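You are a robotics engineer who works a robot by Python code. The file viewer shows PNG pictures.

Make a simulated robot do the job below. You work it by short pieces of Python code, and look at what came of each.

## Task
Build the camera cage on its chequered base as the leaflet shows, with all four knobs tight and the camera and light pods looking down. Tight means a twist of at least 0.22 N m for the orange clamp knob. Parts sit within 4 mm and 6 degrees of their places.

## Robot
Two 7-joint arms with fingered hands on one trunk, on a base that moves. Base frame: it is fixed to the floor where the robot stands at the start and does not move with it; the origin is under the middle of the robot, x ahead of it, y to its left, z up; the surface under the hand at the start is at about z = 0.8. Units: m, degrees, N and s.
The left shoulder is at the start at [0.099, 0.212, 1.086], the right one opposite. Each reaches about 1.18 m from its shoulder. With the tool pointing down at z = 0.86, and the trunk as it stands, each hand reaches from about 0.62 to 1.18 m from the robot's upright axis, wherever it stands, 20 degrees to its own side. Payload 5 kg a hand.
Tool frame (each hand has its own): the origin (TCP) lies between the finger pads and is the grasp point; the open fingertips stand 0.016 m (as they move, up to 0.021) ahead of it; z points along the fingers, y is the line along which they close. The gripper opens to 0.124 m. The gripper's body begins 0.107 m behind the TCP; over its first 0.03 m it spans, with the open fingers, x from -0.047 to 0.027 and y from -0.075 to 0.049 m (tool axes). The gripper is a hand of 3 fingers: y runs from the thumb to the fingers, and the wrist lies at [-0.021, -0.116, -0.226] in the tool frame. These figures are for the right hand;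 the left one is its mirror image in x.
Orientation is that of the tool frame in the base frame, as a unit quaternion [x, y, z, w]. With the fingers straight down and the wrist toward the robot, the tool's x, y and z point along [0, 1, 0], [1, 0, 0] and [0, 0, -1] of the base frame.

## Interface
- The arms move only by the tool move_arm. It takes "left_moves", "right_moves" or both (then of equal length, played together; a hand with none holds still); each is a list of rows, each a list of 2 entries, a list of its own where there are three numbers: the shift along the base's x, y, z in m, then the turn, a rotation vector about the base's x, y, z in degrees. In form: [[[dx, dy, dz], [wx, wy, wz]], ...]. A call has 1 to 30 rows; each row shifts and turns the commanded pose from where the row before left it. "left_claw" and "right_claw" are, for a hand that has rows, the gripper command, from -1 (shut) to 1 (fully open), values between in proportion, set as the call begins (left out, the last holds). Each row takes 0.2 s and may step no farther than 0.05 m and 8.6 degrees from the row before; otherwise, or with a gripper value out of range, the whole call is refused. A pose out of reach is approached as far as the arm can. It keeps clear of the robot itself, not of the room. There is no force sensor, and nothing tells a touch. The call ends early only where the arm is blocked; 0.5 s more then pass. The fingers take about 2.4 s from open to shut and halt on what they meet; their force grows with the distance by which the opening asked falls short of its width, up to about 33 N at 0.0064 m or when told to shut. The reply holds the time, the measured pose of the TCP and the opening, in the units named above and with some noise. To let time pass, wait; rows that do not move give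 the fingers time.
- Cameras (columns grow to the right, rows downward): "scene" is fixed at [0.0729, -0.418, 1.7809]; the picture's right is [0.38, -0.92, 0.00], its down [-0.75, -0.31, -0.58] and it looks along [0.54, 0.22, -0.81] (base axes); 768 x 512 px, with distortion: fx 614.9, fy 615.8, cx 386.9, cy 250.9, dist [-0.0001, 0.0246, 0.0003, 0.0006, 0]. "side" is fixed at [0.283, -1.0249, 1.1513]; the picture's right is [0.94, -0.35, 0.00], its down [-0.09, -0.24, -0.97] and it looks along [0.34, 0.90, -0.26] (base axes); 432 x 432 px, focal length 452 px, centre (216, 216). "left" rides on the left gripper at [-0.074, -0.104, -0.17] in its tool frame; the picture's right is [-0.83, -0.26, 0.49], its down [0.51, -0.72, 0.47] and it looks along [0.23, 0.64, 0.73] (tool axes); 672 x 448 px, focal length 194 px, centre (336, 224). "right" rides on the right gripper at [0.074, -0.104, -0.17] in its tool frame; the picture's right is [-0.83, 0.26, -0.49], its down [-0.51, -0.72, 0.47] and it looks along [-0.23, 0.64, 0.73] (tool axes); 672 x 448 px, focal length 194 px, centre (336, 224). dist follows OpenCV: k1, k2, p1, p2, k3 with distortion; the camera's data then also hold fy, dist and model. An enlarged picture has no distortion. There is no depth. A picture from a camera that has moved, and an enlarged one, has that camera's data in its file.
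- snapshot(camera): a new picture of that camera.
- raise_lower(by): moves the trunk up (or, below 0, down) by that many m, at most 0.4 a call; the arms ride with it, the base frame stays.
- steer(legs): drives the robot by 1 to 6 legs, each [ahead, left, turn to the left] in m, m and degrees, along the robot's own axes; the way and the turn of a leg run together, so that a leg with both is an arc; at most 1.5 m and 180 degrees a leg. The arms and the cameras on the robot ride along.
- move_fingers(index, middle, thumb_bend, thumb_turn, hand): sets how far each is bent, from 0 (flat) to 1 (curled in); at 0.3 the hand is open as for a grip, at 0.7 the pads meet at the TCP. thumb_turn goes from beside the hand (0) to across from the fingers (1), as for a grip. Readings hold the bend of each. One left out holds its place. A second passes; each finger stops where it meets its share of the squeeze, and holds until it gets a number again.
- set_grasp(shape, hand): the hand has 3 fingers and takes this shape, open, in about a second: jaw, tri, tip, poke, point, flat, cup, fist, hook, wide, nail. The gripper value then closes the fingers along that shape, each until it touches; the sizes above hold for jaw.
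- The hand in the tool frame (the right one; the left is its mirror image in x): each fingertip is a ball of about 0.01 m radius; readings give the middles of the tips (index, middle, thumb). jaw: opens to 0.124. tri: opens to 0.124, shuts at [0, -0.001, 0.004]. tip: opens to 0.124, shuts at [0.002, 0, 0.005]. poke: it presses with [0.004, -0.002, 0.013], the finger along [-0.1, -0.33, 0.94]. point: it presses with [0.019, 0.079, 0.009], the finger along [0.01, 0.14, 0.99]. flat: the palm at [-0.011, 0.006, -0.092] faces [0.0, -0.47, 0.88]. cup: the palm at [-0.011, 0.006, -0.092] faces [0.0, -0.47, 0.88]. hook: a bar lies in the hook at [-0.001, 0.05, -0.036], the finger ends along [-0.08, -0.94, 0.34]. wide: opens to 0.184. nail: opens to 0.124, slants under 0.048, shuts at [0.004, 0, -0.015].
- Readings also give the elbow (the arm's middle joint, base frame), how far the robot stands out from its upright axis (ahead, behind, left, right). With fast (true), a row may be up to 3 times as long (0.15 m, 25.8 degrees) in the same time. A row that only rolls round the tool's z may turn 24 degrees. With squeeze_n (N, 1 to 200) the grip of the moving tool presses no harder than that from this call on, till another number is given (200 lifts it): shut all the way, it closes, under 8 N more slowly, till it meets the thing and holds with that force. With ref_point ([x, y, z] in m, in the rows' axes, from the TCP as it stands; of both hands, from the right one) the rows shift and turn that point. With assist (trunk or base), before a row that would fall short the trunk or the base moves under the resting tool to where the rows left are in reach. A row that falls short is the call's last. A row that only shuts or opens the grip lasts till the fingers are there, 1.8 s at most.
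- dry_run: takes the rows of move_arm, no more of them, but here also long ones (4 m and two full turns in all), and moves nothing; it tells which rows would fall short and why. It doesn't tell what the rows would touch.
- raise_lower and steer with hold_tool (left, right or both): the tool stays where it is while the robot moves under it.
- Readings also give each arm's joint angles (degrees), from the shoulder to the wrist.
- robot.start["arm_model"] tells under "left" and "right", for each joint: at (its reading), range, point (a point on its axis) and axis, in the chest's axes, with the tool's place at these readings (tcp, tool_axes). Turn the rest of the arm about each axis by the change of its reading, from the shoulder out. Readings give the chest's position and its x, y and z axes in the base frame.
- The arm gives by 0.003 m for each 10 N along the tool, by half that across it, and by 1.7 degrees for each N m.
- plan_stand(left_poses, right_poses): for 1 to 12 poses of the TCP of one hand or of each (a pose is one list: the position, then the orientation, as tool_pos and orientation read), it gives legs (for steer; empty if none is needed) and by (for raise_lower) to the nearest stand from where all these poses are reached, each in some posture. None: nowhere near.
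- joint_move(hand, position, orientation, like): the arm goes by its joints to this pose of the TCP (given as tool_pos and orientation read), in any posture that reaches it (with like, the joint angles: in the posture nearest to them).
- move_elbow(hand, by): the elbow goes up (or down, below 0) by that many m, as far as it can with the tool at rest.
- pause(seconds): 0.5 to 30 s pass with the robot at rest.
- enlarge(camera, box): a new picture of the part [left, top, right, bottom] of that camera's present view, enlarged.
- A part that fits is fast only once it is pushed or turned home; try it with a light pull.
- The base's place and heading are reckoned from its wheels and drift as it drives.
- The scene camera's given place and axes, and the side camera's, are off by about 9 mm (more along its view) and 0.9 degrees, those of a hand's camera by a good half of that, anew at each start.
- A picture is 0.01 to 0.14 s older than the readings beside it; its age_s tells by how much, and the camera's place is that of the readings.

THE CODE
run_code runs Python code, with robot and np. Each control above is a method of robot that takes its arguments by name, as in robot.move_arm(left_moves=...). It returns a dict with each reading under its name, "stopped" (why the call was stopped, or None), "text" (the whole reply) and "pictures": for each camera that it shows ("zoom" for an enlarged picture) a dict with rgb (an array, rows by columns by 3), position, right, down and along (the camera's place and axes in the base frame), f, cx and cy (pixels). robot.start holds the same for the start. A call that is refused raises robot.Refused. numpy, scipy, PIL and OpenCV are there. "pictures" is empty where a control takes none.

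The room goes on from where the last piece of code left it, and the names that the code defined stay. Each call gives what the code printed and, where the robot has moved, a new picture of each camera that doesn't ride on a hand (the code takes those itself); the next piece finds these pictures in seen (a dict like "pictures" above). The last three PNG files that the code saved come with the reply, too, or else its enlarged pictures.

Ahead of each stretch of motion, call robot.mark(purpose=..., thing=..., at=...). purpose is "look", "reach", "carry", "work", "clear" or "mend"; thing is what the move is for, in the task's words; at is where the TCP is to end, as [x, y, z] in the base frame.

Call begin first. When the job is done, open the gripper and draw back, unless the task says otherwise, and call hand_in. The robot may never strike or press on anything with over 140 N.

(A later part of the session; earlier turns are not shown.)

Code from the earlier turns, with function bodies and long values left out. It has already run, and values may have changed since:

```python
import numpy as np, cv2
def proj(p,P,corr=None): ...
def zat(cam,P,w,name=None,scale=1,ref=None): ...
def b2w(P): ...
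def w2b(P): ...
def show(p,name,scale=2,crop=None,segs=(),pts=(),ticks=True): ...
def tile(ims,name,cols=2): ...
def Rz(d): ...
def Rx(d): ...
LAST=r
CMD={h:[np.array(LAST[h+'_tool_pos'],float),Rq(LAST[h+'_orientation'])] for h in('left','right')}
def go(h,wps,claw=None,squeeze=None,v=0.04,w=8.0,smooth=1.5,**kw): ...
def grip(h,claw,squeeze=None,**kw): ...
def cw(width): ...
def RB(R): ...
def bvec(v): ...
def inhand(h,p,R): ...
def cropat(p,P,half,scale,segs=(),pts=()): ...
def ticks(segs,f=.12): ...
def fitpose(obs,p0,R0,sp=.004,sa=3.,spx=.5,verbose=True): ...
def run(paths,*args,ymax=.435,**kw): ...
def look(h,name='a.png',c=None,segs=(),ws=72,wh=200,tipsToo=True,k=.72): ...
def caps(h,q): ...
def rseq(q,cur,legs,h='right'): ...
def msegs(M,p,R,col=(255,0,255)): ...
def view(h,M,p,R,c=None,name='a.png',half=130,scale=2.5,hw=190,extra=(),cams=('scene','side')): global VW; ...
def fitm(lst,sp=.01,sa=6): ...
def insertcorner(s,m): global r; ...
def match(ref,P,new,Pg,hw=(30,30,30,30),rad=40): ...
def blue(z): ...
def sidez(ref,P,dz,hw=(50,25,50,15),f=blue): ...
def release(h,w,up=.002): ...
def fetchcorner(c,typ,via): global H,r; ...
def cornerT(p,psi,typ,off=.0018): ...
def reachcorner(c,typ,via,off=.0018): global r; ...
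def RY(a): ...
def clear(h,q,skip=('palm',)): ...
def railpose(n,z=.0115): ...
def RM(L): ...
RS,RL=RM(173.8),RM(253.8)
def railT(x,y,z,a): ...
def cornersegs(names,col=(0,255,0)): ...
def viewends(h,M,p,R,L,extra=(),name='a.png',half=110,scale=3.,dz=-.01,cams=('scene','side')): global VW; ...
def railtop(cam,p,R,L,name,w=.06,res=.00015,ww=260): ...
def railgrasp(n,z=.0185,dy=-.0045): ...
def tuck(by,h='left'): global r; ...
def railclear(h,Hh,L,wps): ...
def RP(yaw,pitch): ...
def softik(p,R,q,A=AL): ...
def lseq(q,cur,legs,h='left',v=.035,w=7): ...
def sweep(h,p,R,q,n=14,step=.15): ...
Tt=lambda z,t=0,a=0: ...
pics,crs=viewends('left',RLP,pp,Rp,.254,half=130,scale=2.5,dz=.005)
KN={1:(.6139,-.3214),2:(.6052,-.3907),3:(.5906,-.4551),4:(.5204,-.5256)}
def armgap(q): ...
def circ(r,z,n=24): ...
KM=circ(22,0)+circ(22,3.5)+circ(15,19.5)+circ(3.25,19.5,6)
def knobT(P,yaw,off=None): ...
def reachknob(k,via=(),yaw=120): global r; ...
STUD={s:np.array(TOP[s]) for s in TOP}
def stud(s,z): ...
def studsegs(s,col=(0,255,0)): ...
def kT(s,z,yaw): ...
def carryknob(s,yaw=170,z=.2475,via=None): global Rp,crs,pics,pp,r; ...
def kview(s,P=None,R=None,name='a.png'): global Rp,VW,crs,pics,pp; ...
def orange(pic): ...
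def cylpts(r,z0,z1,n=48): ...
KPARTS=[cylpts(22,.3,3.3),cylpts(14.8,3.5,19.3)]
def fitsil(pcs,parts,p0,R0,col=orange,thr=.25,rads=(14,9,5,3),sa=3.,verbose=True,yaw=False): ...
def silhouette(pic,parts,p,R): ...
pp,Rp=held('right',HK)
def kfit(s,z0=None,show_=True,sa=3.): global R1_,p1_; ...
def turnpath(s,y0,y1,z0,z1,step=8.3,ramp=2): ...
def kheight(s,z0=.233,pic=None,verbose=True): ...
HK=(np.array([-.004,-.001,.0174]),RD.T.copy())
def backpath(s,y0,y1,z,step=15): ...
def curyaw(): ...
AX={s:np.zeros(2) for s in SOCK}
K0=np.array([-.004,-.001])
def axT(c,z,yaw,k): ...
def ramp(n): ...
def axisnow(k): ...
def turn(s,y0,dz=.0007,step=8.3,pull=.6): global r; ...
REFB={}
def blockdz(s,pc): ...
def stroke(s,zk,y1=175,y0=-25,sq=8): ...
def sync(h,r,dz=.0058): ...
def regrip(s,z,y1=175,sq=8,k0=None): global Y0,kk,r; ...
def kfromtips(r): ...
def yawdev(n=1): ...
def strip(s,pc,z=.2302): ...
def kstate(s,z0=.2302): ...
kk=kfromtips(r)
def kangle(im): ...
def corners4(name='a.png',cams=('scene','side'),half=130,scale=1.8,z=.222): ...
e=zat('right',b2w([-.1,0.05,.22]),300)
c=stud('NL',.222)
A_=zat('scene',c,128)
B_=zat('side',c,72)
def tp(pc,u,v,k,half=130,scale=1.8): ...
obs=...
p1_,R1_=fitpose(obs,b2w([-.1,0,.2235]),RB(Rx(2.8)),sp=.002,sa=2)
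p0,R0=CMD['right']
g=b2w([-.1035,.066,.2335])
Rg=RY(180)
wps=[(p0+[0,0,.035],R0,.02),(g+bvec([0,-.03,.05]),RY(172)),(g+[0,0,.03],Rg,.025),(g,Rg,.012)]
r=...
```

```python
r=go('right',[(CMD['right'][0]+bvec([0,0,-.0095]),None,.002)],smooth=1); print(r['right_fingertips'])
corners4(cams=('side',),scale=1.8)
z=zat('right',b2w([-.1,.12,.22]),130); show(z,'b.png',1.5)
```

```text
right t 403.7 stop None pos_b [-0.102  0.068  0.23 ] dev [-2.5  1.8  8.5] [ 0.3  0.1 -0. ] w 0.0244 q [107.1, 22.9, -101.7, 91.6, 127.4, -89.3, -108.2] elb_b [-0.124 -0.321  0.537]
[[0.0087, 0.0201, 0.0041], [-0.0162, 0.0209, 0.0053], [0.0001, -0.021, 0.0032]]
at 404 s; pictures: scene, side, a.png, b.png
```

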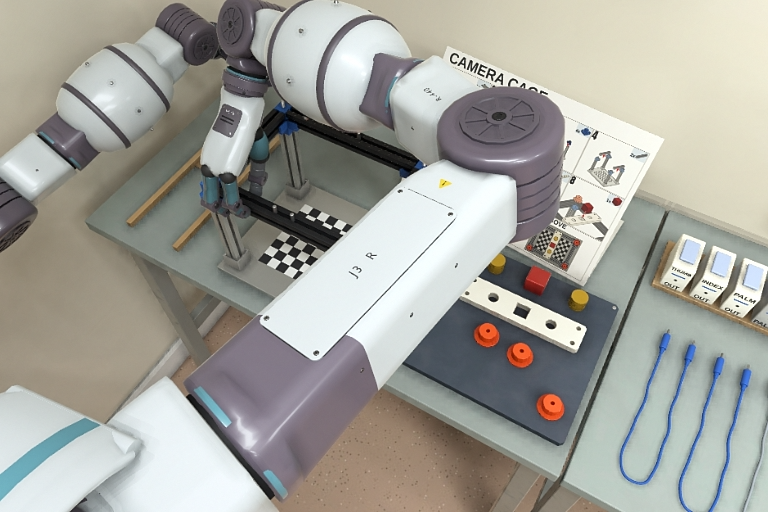

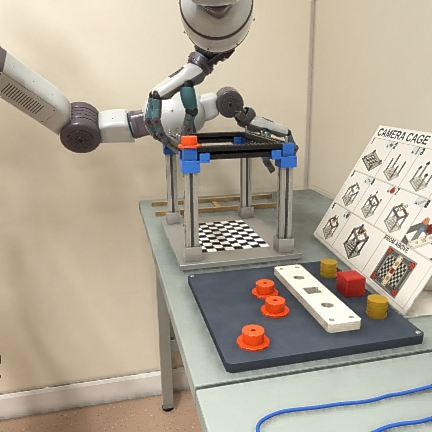

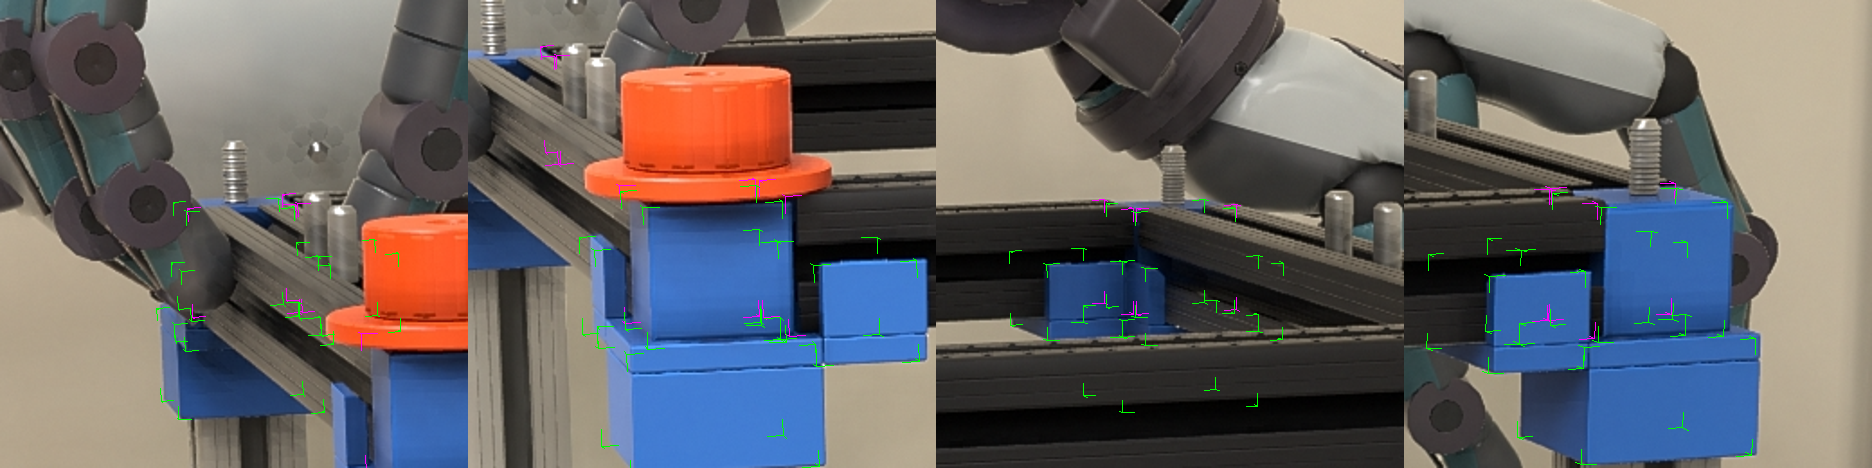

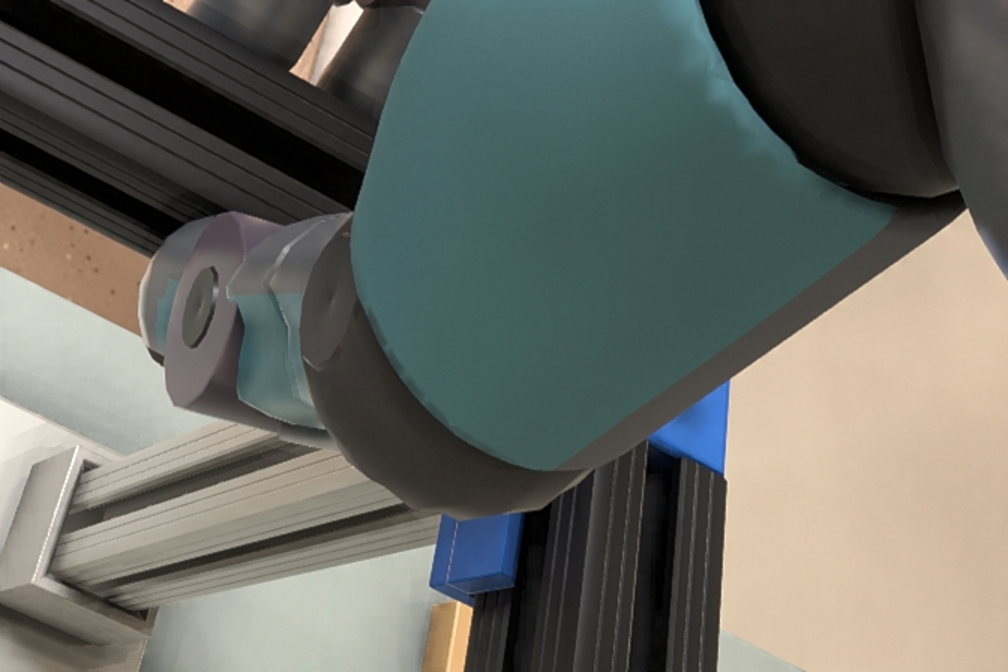

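```python
KOFF=np.array([-.004,0,.0172])
def reachknob(k,via=(),yaw=120):
    global r
    P=np.array([*KN[k],.8124]); g,Rg=knobT(P,yaw); p0,R0=CMD['right']
    robot.mark(purpose='reach',thing='orange clamp knob',at=g.tolist())
    wps=[(p0+[0,0,.004],R0,.003,2.5),(p0+[0,0,.05],R0,.02)]+list(via)+[(g+[0,0,.09],Rg),(g+[0,0,.03],Rg,.025),(g,Rg,.012)]
    rseq(np.radians(LAST['right_joint angles']),CMD['right'],[('k',wps)])
    r=go('right',wps,claw=cw(.044),squeeze=8); sync('right',r)
    return look('right',segs=msegs(KM,P,np.eye(3)))
a,b,e=reachknob(2,[(b2w([-.06,-.16,.305]),RY(150)),(b2w([-.02,-.30,.24]),RY(130))])
corners4('b.png')
```

```text
k marg 23 err 0.000 [  93   59 -109   81  129  -67 -109] elb [ 0.3  -0.61  1.27] los palm 0.029 | palm 0.093
right t 410.2 stop None pos_b [-0.0155 -0.3339  0.0215] dev [-2.3  2.6  4.9] [ 0.4 -0.2  0.1] w 0.0445 q [93.8, 59.9, -109.2, 81.7, 129.5, -66.5, -108.9] elb_b [-0.291 -0.591  0.463]
at 410 s; pictures: scene, side, a.png, b.png
```

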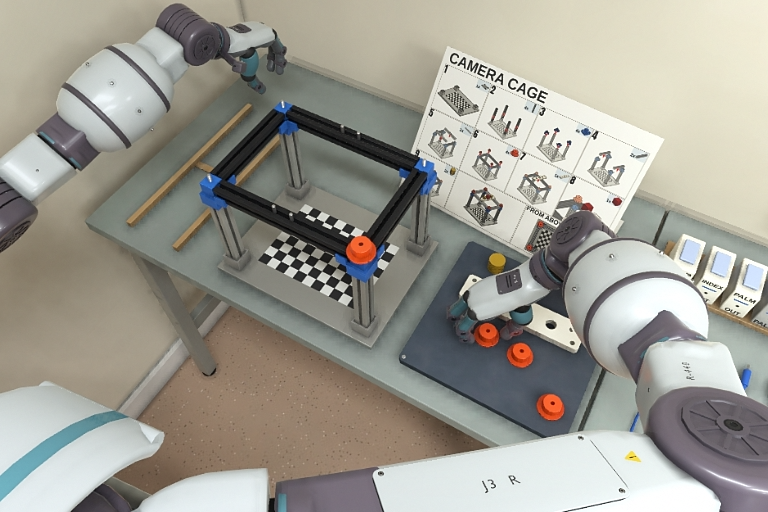

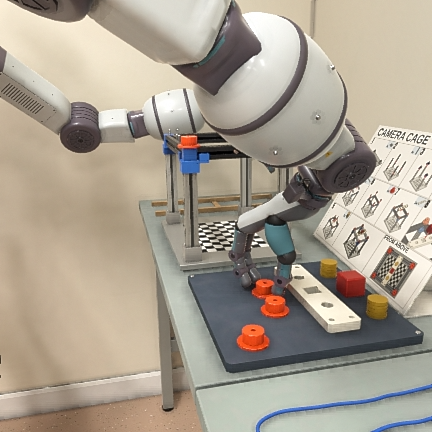

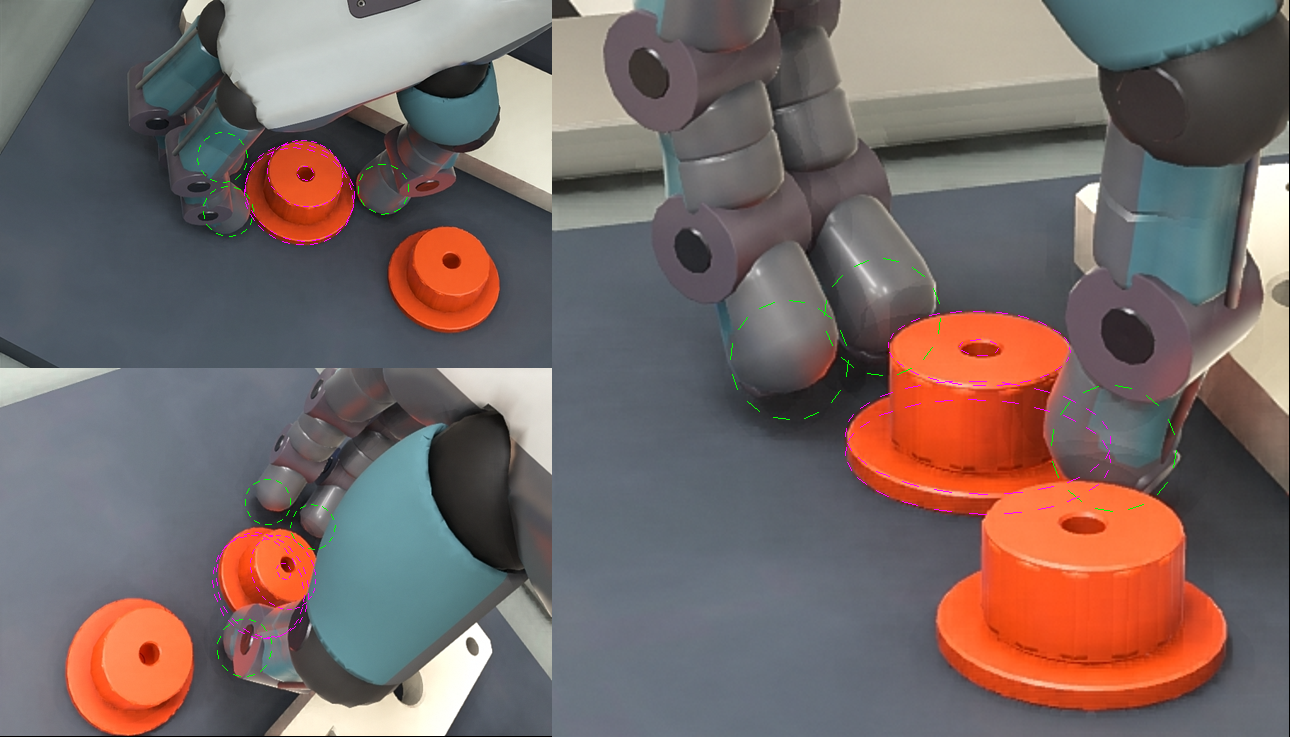

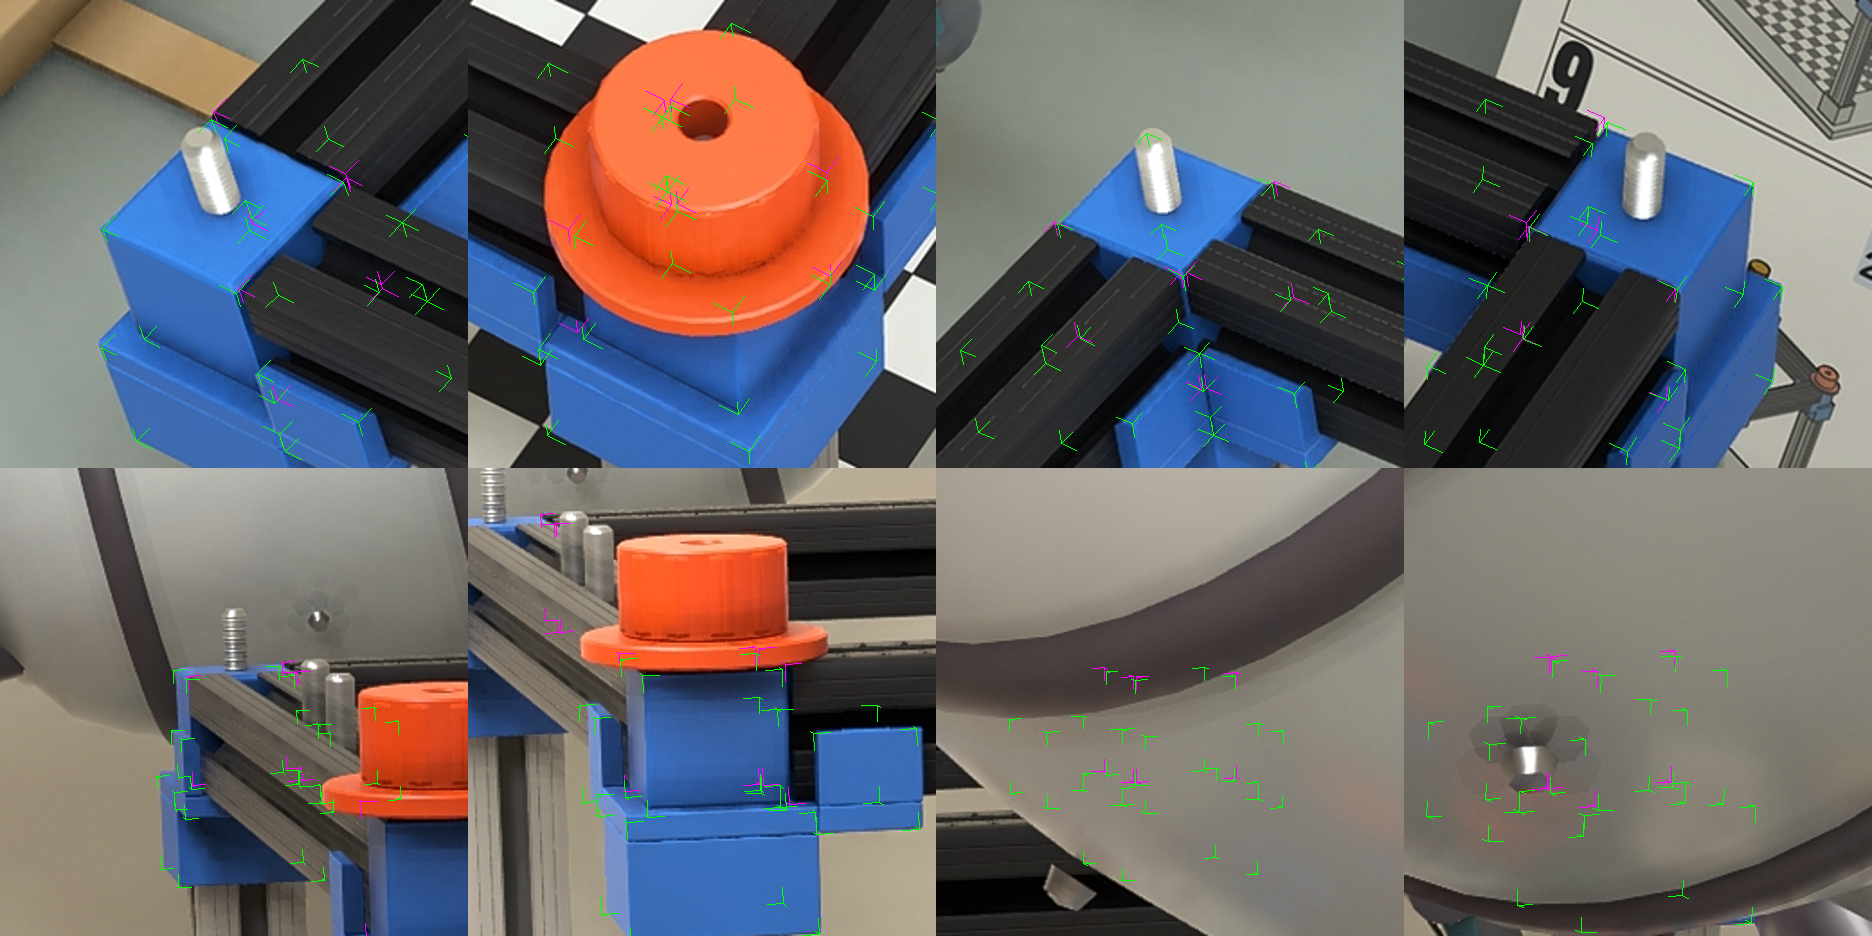

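```python
def takeknob(k):
    global r,HK
    r=grip('right',-1,squeeze=8); kk=kfromtips(r); print(r['right_fingertips'],np.round(kk*1000,1))
    HK=inhand('right',np.array([*KN[k],.8124]),np.eye(3)); HK=(np.r_[kk,HK[0][2]],HK[1]); assert r['right_grip_width']>.014
takeknob(2)
carryknob('NL',yaw=165,via=[(b2w([-.05,-.15,.315]),RY(145))])
p1_,R1_=fitsil(pics[:2],KPARTS,pp,Rp,rads=(20,12,7,3),sa=2); kview('NL',p1_,R1_)
```

```text
right t 411.7 stop None pos_b [-0.0158 -0.334   0.0216] dev [-2.6  2.6  5.9] [ 0.4 -0.2  0. ] w 0.0248 q [93.8, 60.0, -109.2, 81.8, 129.5, -66.5, -108.9] elb_b [-0.293 -0.591  0.466]
[[0.0088, 0.0167, 0.0052], [-0.0158, 0.0203, 0.0039], [-0.0001, -0.0277, 0.003]] [-6.2 -3.2]
   NL marg 27 err 0.000 [ 109   19 -101   89  132  -82  -94] elb [ 0.5  -0.33  1.37] los upper 0.053 | palm 0.098
right t 416.8 stop None pos_b [-0.1063  0.1363  0.2722] dev [-1.5  1.6  8.4] [ 0.4  0.  -0.3] w 0.0203 q [109.6, 19.1, -100.2, 89.5, 132.0, -81.6, -93.9] elb_b [-0.125 -0.292  0.56 ]
[[0.0091, 0.0143, 0.0037], [-0.0164, 0.0189, 0.0052], [0.001, -0.0238, 0.0031]]
at [-0.1014  0.1405  0.2485] shift [-1.4  0.4  1. ] tilt_b [-0.4  1.2] n [np.int64(31), np.int64(21)] med 0.25
at 417 s; pictures: scene, side, a.png
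```

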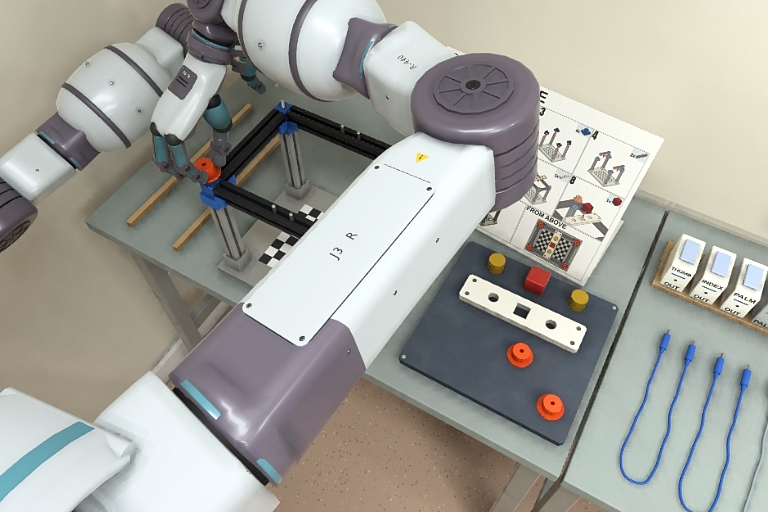

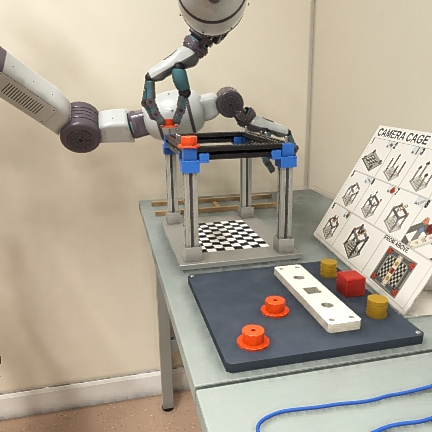

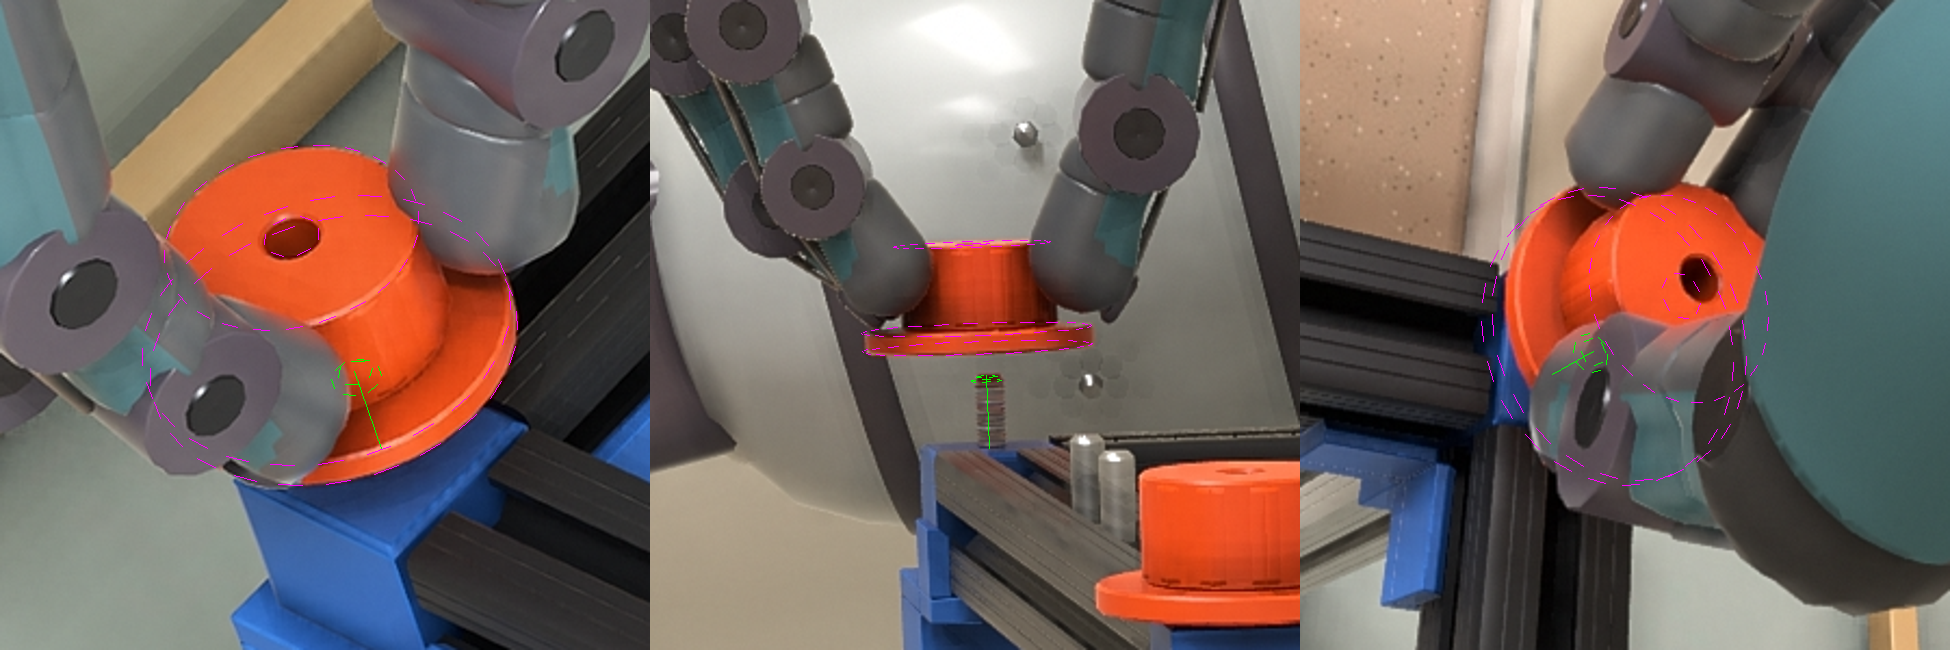

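```python
STUD['NL']=STUD['NL']+[.0002,0]
def setknob(s,yaw):
    global r,HK
    HK=inhand('right',p1_,R1_)
    r=go('right',[(*kT(s,.2458,yaw),.002),(*kT(s,.2335,yaw),.0025)],smooth=1,w=1.5); print(r['right_fingertips'],np.round(kfromtips(r)*1000,1))
    return kfit(s,.235,sa=2)
setknob('NL',165)
```

```text
right t 418.6 stop None pos_b [-0.1052  0.1337  0.2572] dev [-2.3 -0.2  8.5] [ 0.2  0.  -0.3] w 0.0202 q [108.1, 19.5, -100.0, 89.1, 131.4, -81.1, -95.0] elb_b [-0.126 -0.296  0.546]
[[0.0079, 0.0146, 0.0051], [-0.0164, 0.0189, 0.0052], [0.001, -0.0238, 0.0031]] [-7.3 -2.4]
at [-0.1004  0.1401  0.2351] shift [-0.6  0.   0.1] tilt_b [ 0.5 -2.1] n [np.int64(27), np.int64(23)] med 0.25
at 419 s; pictures: scene, side, a.png
```

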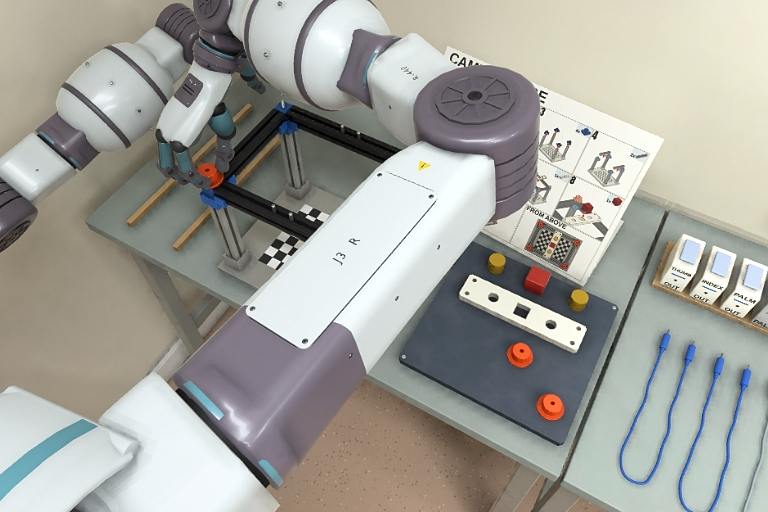

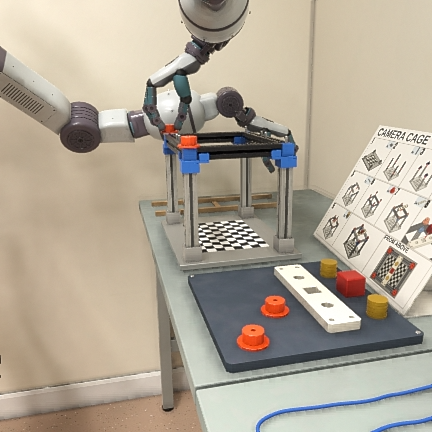

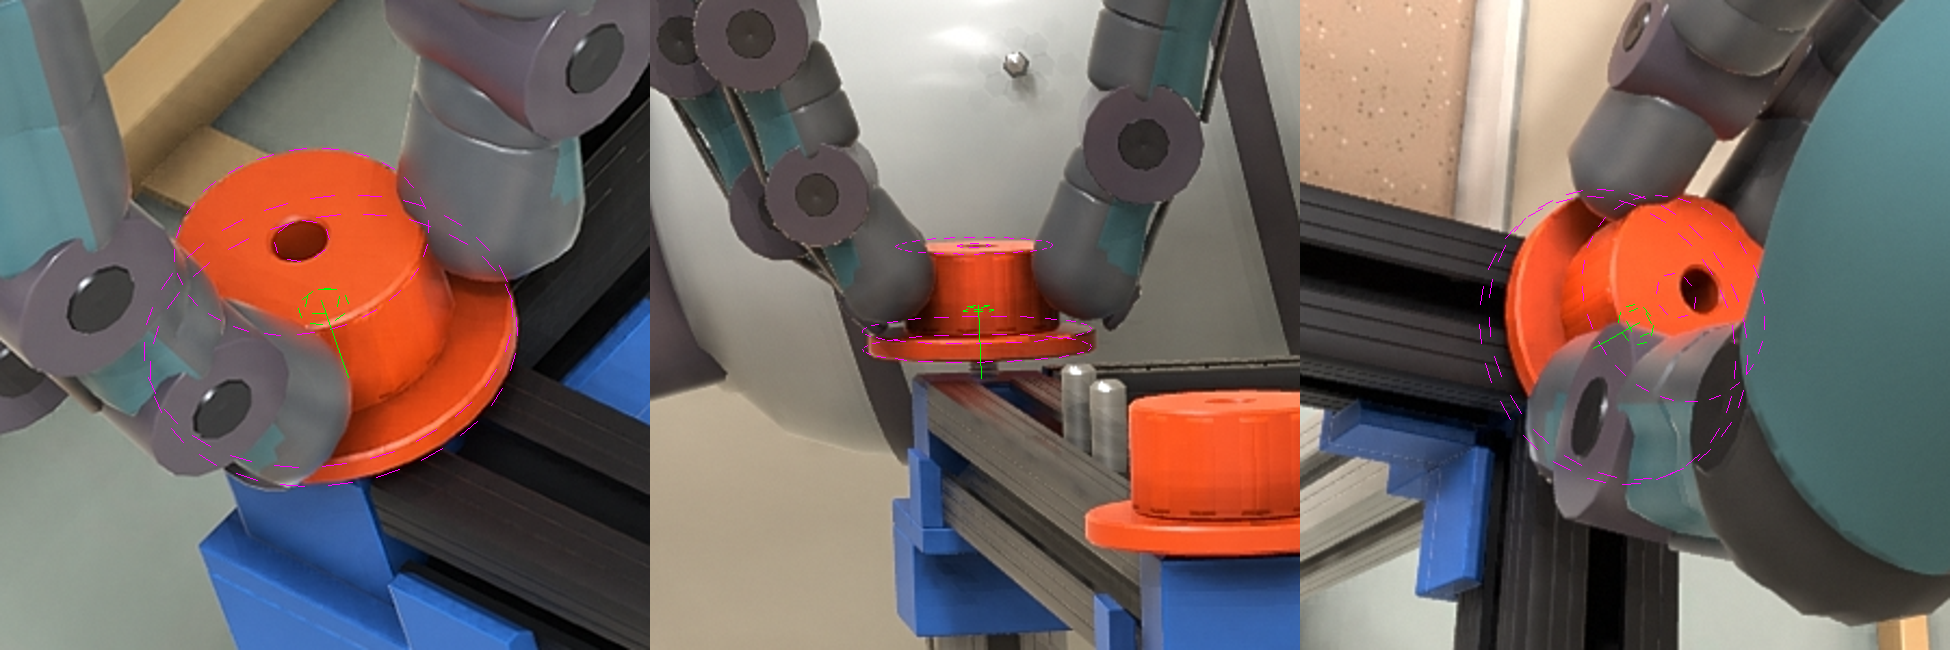

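```python
def regrip(s,z,y1=175,sq=8,k0=None,claw=None):
    global r,kk
    k0=K0 if k0 is None else np.array(k0)
    y0=curyaw(); c0,z0=axisnow(k0); c1=STUD[s]+AX[s]; t=ramp(max(4,int(np.ceil(abs(y1-y0)/15))+2))
    path=[tuple(CMD['right'])]+[axT(c0+(c1-c0)*min(1,2*u),z0+(z-z0)*u,y0+(y1-y0)*u,k0) for u in t]
    r=run({'right':path},{'right':cw(.044)},fast=True,quiet=True); d=(np.array(r['right_tool_pos'])-CMD['right'][0])*1000
    sync('right',r)
    r=grip('right',cw(.008) if claw is None else claw,squeeze=sq,quiet=True); kk=kfromtips(r); off=axisnow(kk)[0]-STUD[s]
    print(' grip t',r['t'],'k',np.round(kk*1000,1),'axis off',np.round(off*1000,1),'dev',np.round(d,1),r['right_fingertips']); return off
def firststroke(s,y1,y0):
    global r
    robot.mark(purpose='work',thing='screw the orange clamp knob down',at=kT(s,.232,y0)[0].tolist())
    r=run({'right':turnpath(s,y1,y0,.2330,.2320)}); print(r['right_fingertips']); z,pc=kheight(s,.2345); REFB[s]=pc; return z
def stroke(s,zk,y1=185,y0=-20,sq=8):
    robot.mark(purpose='work',thing='screw the orange clamp knob down',at=axT(STUD[s],zk-.002,y0,K0)[0].tolist())
    off=regrip(s,zk-.0010,y1,sq); AX[s]=.75*AX[s]+.25*off
    turn(s,y0,dz=.0012); z,pc=kheight(s,zk-.0006); d=blockdz(s,pc); print('   corner moved',np.round(d,2),'net z %.2f'%(z*1000-d[2])); return z,pc
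K0=np.array([-.0035,-.0005]); AX['NL']=np.array([.001,0.])
z=firststroke('NL',165,-20)
for zk in(.2344,.2338): z,pc=stroke('NL',zk)
cropat(pc,stud('NL',.238),130,4)[0].save('b.png')
```

```text
right t 424.1 stop None pos_b [-0.0995  0.1478  0.2555] dev [-3.1  2.6  8.3] [-0.  -0.3  0.1] w 0.0203 q [123.4, 10.3, -113.5, 115.3, 69.6, -90.1, 132.5] elb_b [-0.135 -0.225  0.661]
[[0.0088, 0.0146, 0.0044], [-0.0164, 0.0189, 0.0052], [0.001, -0.0238, 0.0031]]
NL knob base z 234.07 mm  dx -0.4  tilt -0.7  n 24
 grip t 430.6 k [-2.8  0.5] axis off [ 0.1 -0.8] dev [-2.   1.2  8.1] [[0.0079, 0.0202, 0.0038], [-0.0161, 0.0185, 0.0054], [0.0005, -0.0217, 0.0026]]
right t 436.6 stop None pos_b [-0.1012  0.1432  0.2575] dev [-2.3  1.1  5.6] [-0.3  0.3 -0.1] w 0.0216 q [122.6, 11.7, -112.5, 116.2, 69.4, -90.4, 132.7] elb_b [-0.135 -0.235  0.659]
 k [-3.3  0.2] [[0.0075, 0.0197, 0.0051], [-0.0161, 0.0185, 0.0054], [0.0005, -0.0217, 0.0026]]
NL knob base z 233.81 mm  dx 0.7  tilt -0.0  n 24
   corner moved [0.72 0.   0.37] net z 233.44
 grip t 442.9 k [-3.7  0.9] axis off [-0.6 -0.1] dev [-1.9  0.8  8.1] [[0.0094, 0.0196, 0.0049], [-0.0161, 0.0202, 0.006], [0.0002, -0.0217, 0.0036]]
right t 448.9 stop None pos_b [-0.1019  0.1452  0.2575] dev [-2.4  1.7  6.2] [-0.  -0.2  0.3] w 0.0192 q [122.1, 12.0, -111.8, 116.4, 68.4, -91.0, 132.4] elb_b [-0.133 -0.237  0.65 ]
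 k [-3.3  0.4] [[0.0094, 0.0196, 0.0049], [-0.0157, 0.0198, 0.0049], [-0.0007, -0.0224, 0.0036]]
NL knob base z 233.01 mm  dx 1.1  tilt -0.7  n 24
   corner moved [ 0.9  -0.    0.02] net z 232.99
at 449 s; pictures: scene, side, b.png
```

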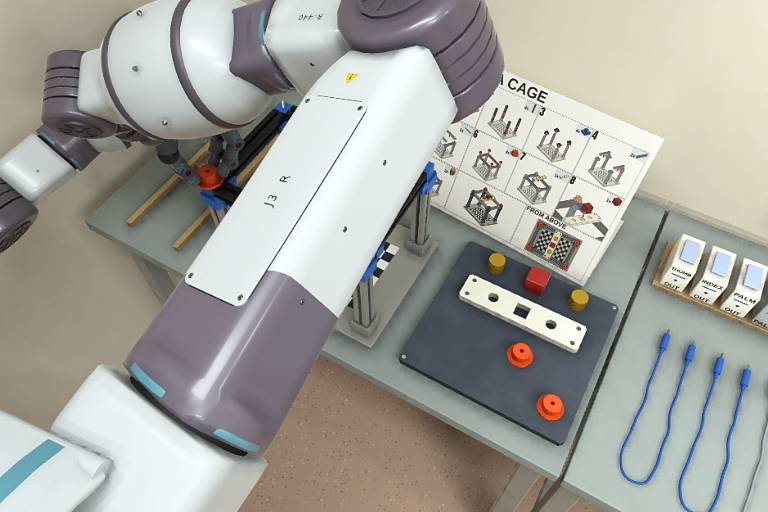

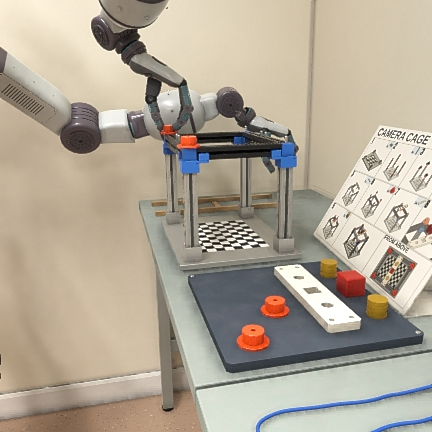

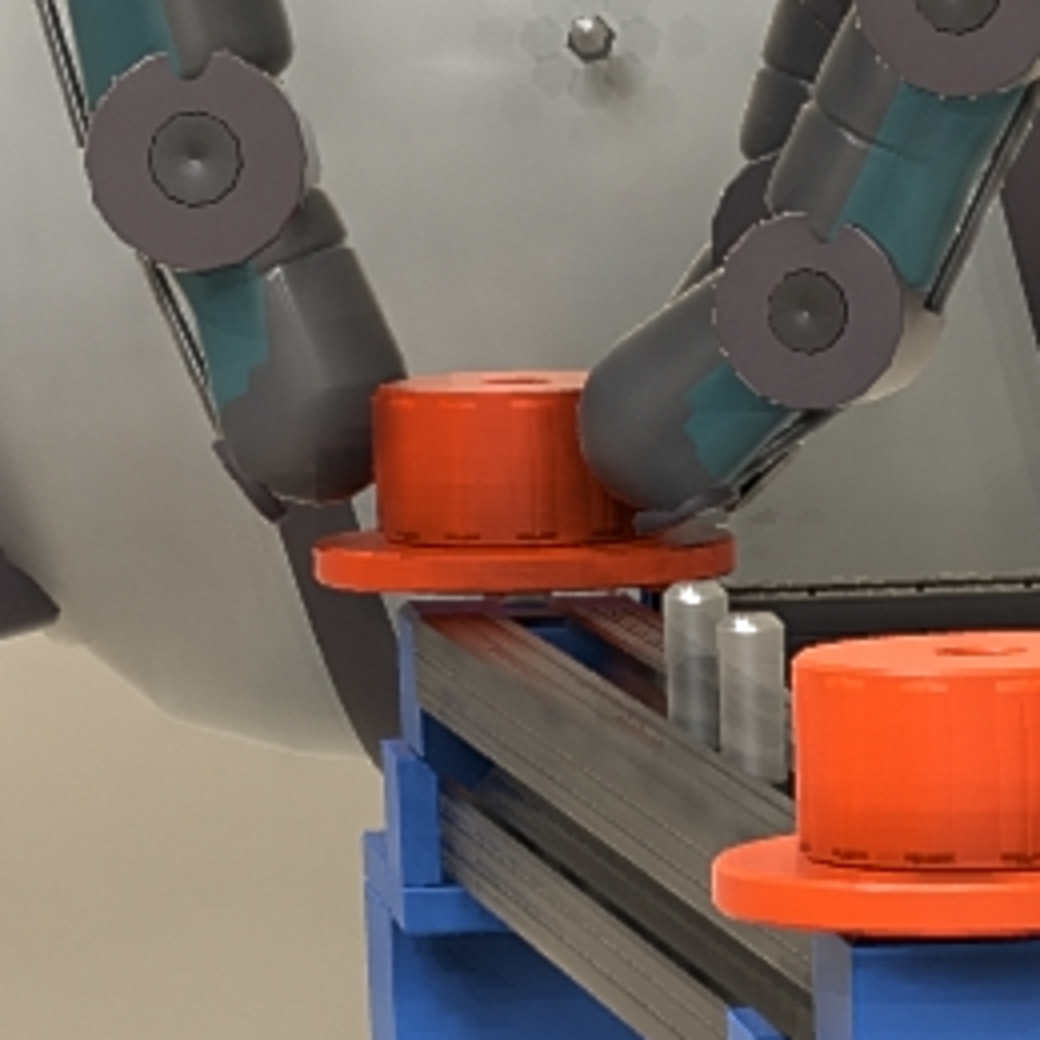

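```python
def stroke(s,zk,y1=185,y0=-20,sq=8):
    robot.mark(purpose='work',thing='screw the orange clamp knob down',at=axT(STUD[s],zk-.002,y0,K0)[0].tolist())
    off=regrip(s,zk-.0020,y1,sq); AX[s]=.75*AX[s]+.25*off
    turn(s,y0,dz=.0008); z,pc=kheight(s,zk-.0006); d=blockdz(s,pc); zn=z-d[2]/1000; print('   corner moved',np.round(d,2),'net z %.2f'%(zn*1000)); return zn,pc
zk=.2329
for i in range(5):
    z,pc=stroke('NL',zk); zk=.5*(zk-.00057)+.5*z
    if z<.2302 or kfromtips(r)[0]<-.007: break
cropat(pc,stud('NL',.238),130,4)[0].save('b.png')
```

```text
grip t 455.3 k [-8.  -0.7] axis off [0.2 4.3] dev [-2.   1.3  5.9] [[0.0076, 0.0175, 0.0052], [-0.0162, 0.0224, 0.0049], [0.0002, -0.0237, 0.0044]]
right t 461.2 stop None pos_b [-0.0978  0.1504  0.2538] dev [-1.6  1.   6.2] [-0.3 -0.3  0.2] w 0.0217 q [119.9, 11.9, -110.2, 115.3, 67.0, -92.9, 131.6] elb_b [-0.128 -0.235  0.633]
 k [-8.4 -0.5] [[0.0081, 0.0168, 0.0038], [-0.0162, 0.0227, 0.0066], [0.0, -0.0234, 0.0046]]
NL knob base z 233.19 mm  dx 1.3  tilt -0.0  n 19
   corner moved [ 1.04 -0.    1.  ] net z 232.19
at 461 s; pictures: scene, side, b.png
```

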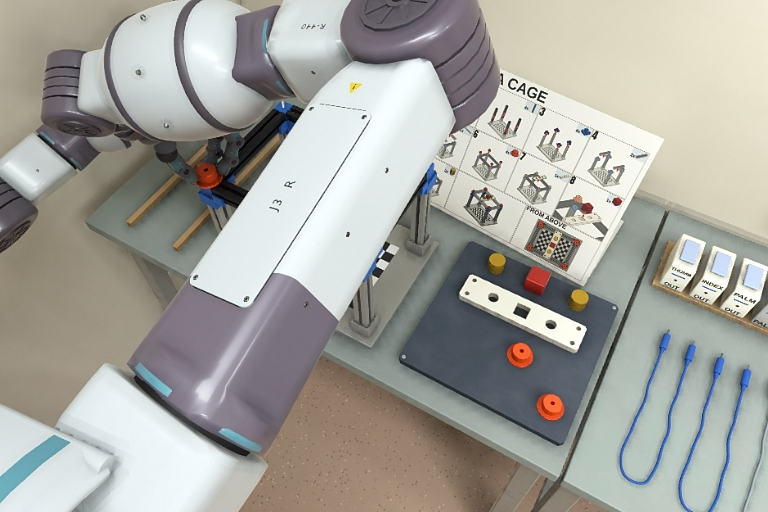

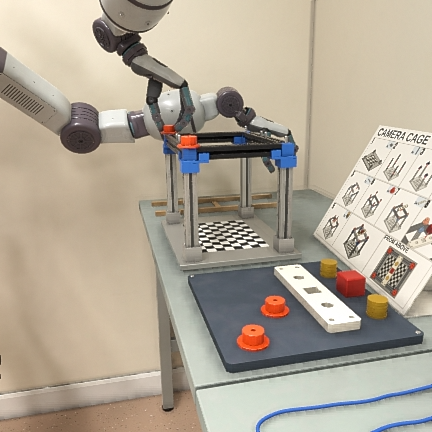

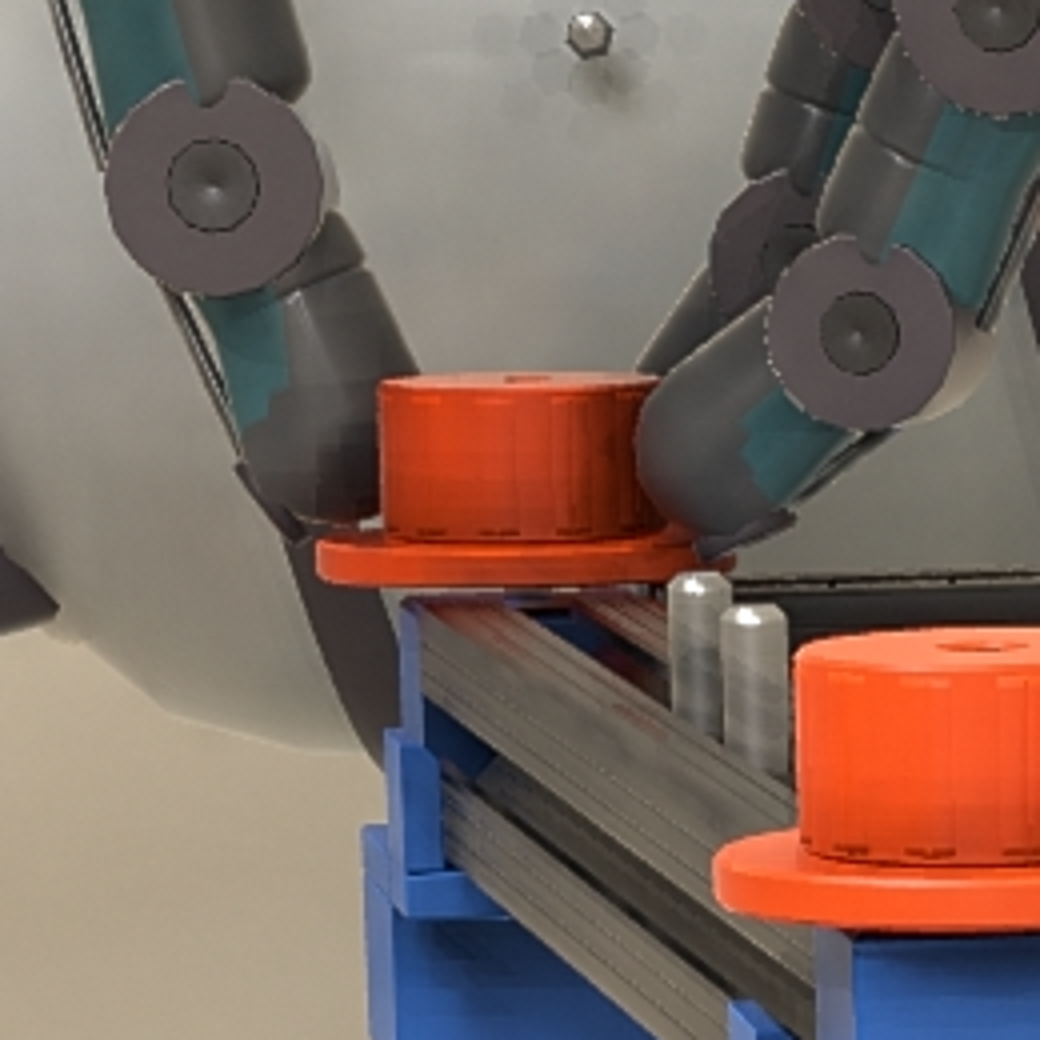

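```python
AX['NL']=np.array([.0004,-.0002])
def stroke(s,zk,y1=185,y0=-20,sq=8):
    global kk
    robot.mark(purpose='work',thing='screw the orange clamp knob down',at=axT(STUD[s],zk-.002,y0,K0)[0].tolist())
    off=regrip(s,zk-.0002,y1,sq); kk=K0+np.clip(kk-K0,-.002,.002); off=axisnow(kk)[0]-STUD[s]; AX[s]=.8*AX[s]+.2*off
    turn(s,y0,dz=.0012); z,pc=kheight(s,zk-.0006); d=blockdz(s,pc); zn=z-d[2]/1000; print('   corner moved',np.round(d,2),'net z %.2f'%(zn*1000)); return zn,pc
zk=.2323
for i in range(4):
    z,pc=stroke('NL',zk); zk=.5*(zk-.00057)+.5*z
    if z<.2302 or kfromtips(r)[0]<-.007: break
cropat(pc,stud('NL',.238),130,4)[0].save('b.png')
```

```text
grip t 467.6 k [-4.2  2.2] axis off [-2.4  0.3] dev [-2.9  0.7  5.1] [[0.0089, 0.0209, 0.004], [-0.0151, 0.0224, 0.0047], [0.0006, -0.0202, 0.0029]]
right t 473.5 stop None pos_b [-0.1027  0.1433  0.2567] dev [-2.4 -1.1  9.1] [-0.2 -0.1  0.2] w 0.0223 q [120.6, 12.3, -110.7, 116.4, 67.6, -92.6, 132.1] elb_b [-0.129 -0.239  0.641]
 k [-5.9  1.8] [[0.0084, 0.02, 0.0049], [-0.0167, 0.0225, 0.0058], [0.0001, -0.0207, 0.0034]]
NL knob base z 231.05 mm  dx 1.0  tilt 0.8  n 17
   corner moved [ 0.64 -0.   -0.26] net z 231.30
 grip t 479.9 k [-3.7  1.9] axis off [-2.4 -0.1] dev [-3.6 -0.5  7.2] [[0.0091, 0.0211, 0.004], [-0.0158, 0.0216, 0.0053], [0.0003, -0.0209, 0.0035]]
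right t 485.8 stop None pos_b [-0.1035  0.1448  0.2557] dev [-2.3  1.1  6.8] [-0.2  0.1  0.3] w 0.0218 q [121.0, 12.1, -111.4, 116.3, 68.1, -91.6, 132.1] elb_b [-0.134 -0.238  0.651]
 k [-5.3  1.4] [[0.009, 0.0196, 0.0042], [-0.0159, 0.0222, 0.0045], [-0.0004, -0.0214, 0.0046]]
NL knob base z 230.23 mm  dx -0.0  tilt 1.2  n 18
   corner moved [-0.27 -0.   -0.15] net z 230.38
 grip t 492.6 k [-4.9  0.7] axis off [-1.7  1.2] dev [-2.7  0.3  7.4] [[0.0081, 0.0198, 0.0046], [-0.0159, 0.0212, 0.0052], [0.0001, -0.022, 0.0036]]
right t 498.5 stop None pos_b [-0.1026  0.1453  0.2546] dev [-2.7  0.2  6.3] [-0.3 -0.2  0.2] w 0.0215 q [120.9, 11.9, -111.2, 116.1, 68.0, -92.0, 132.3] elb_b [-0.134 -0.235  0.644]
 k [-3.8  0.7] [[0.0091, 0.0191, 0.0041], [-0.0157, 0.0198, 0.0048], [0.0, -0.0214, 0.0044]]
NL knob base z 230.13 mm  dx 0.2  tilt 1.1  n 18
   corner moved [-0.1  -0.    0.15] net z 229.98
at 498 s; pictures: scene, side, b.png
```

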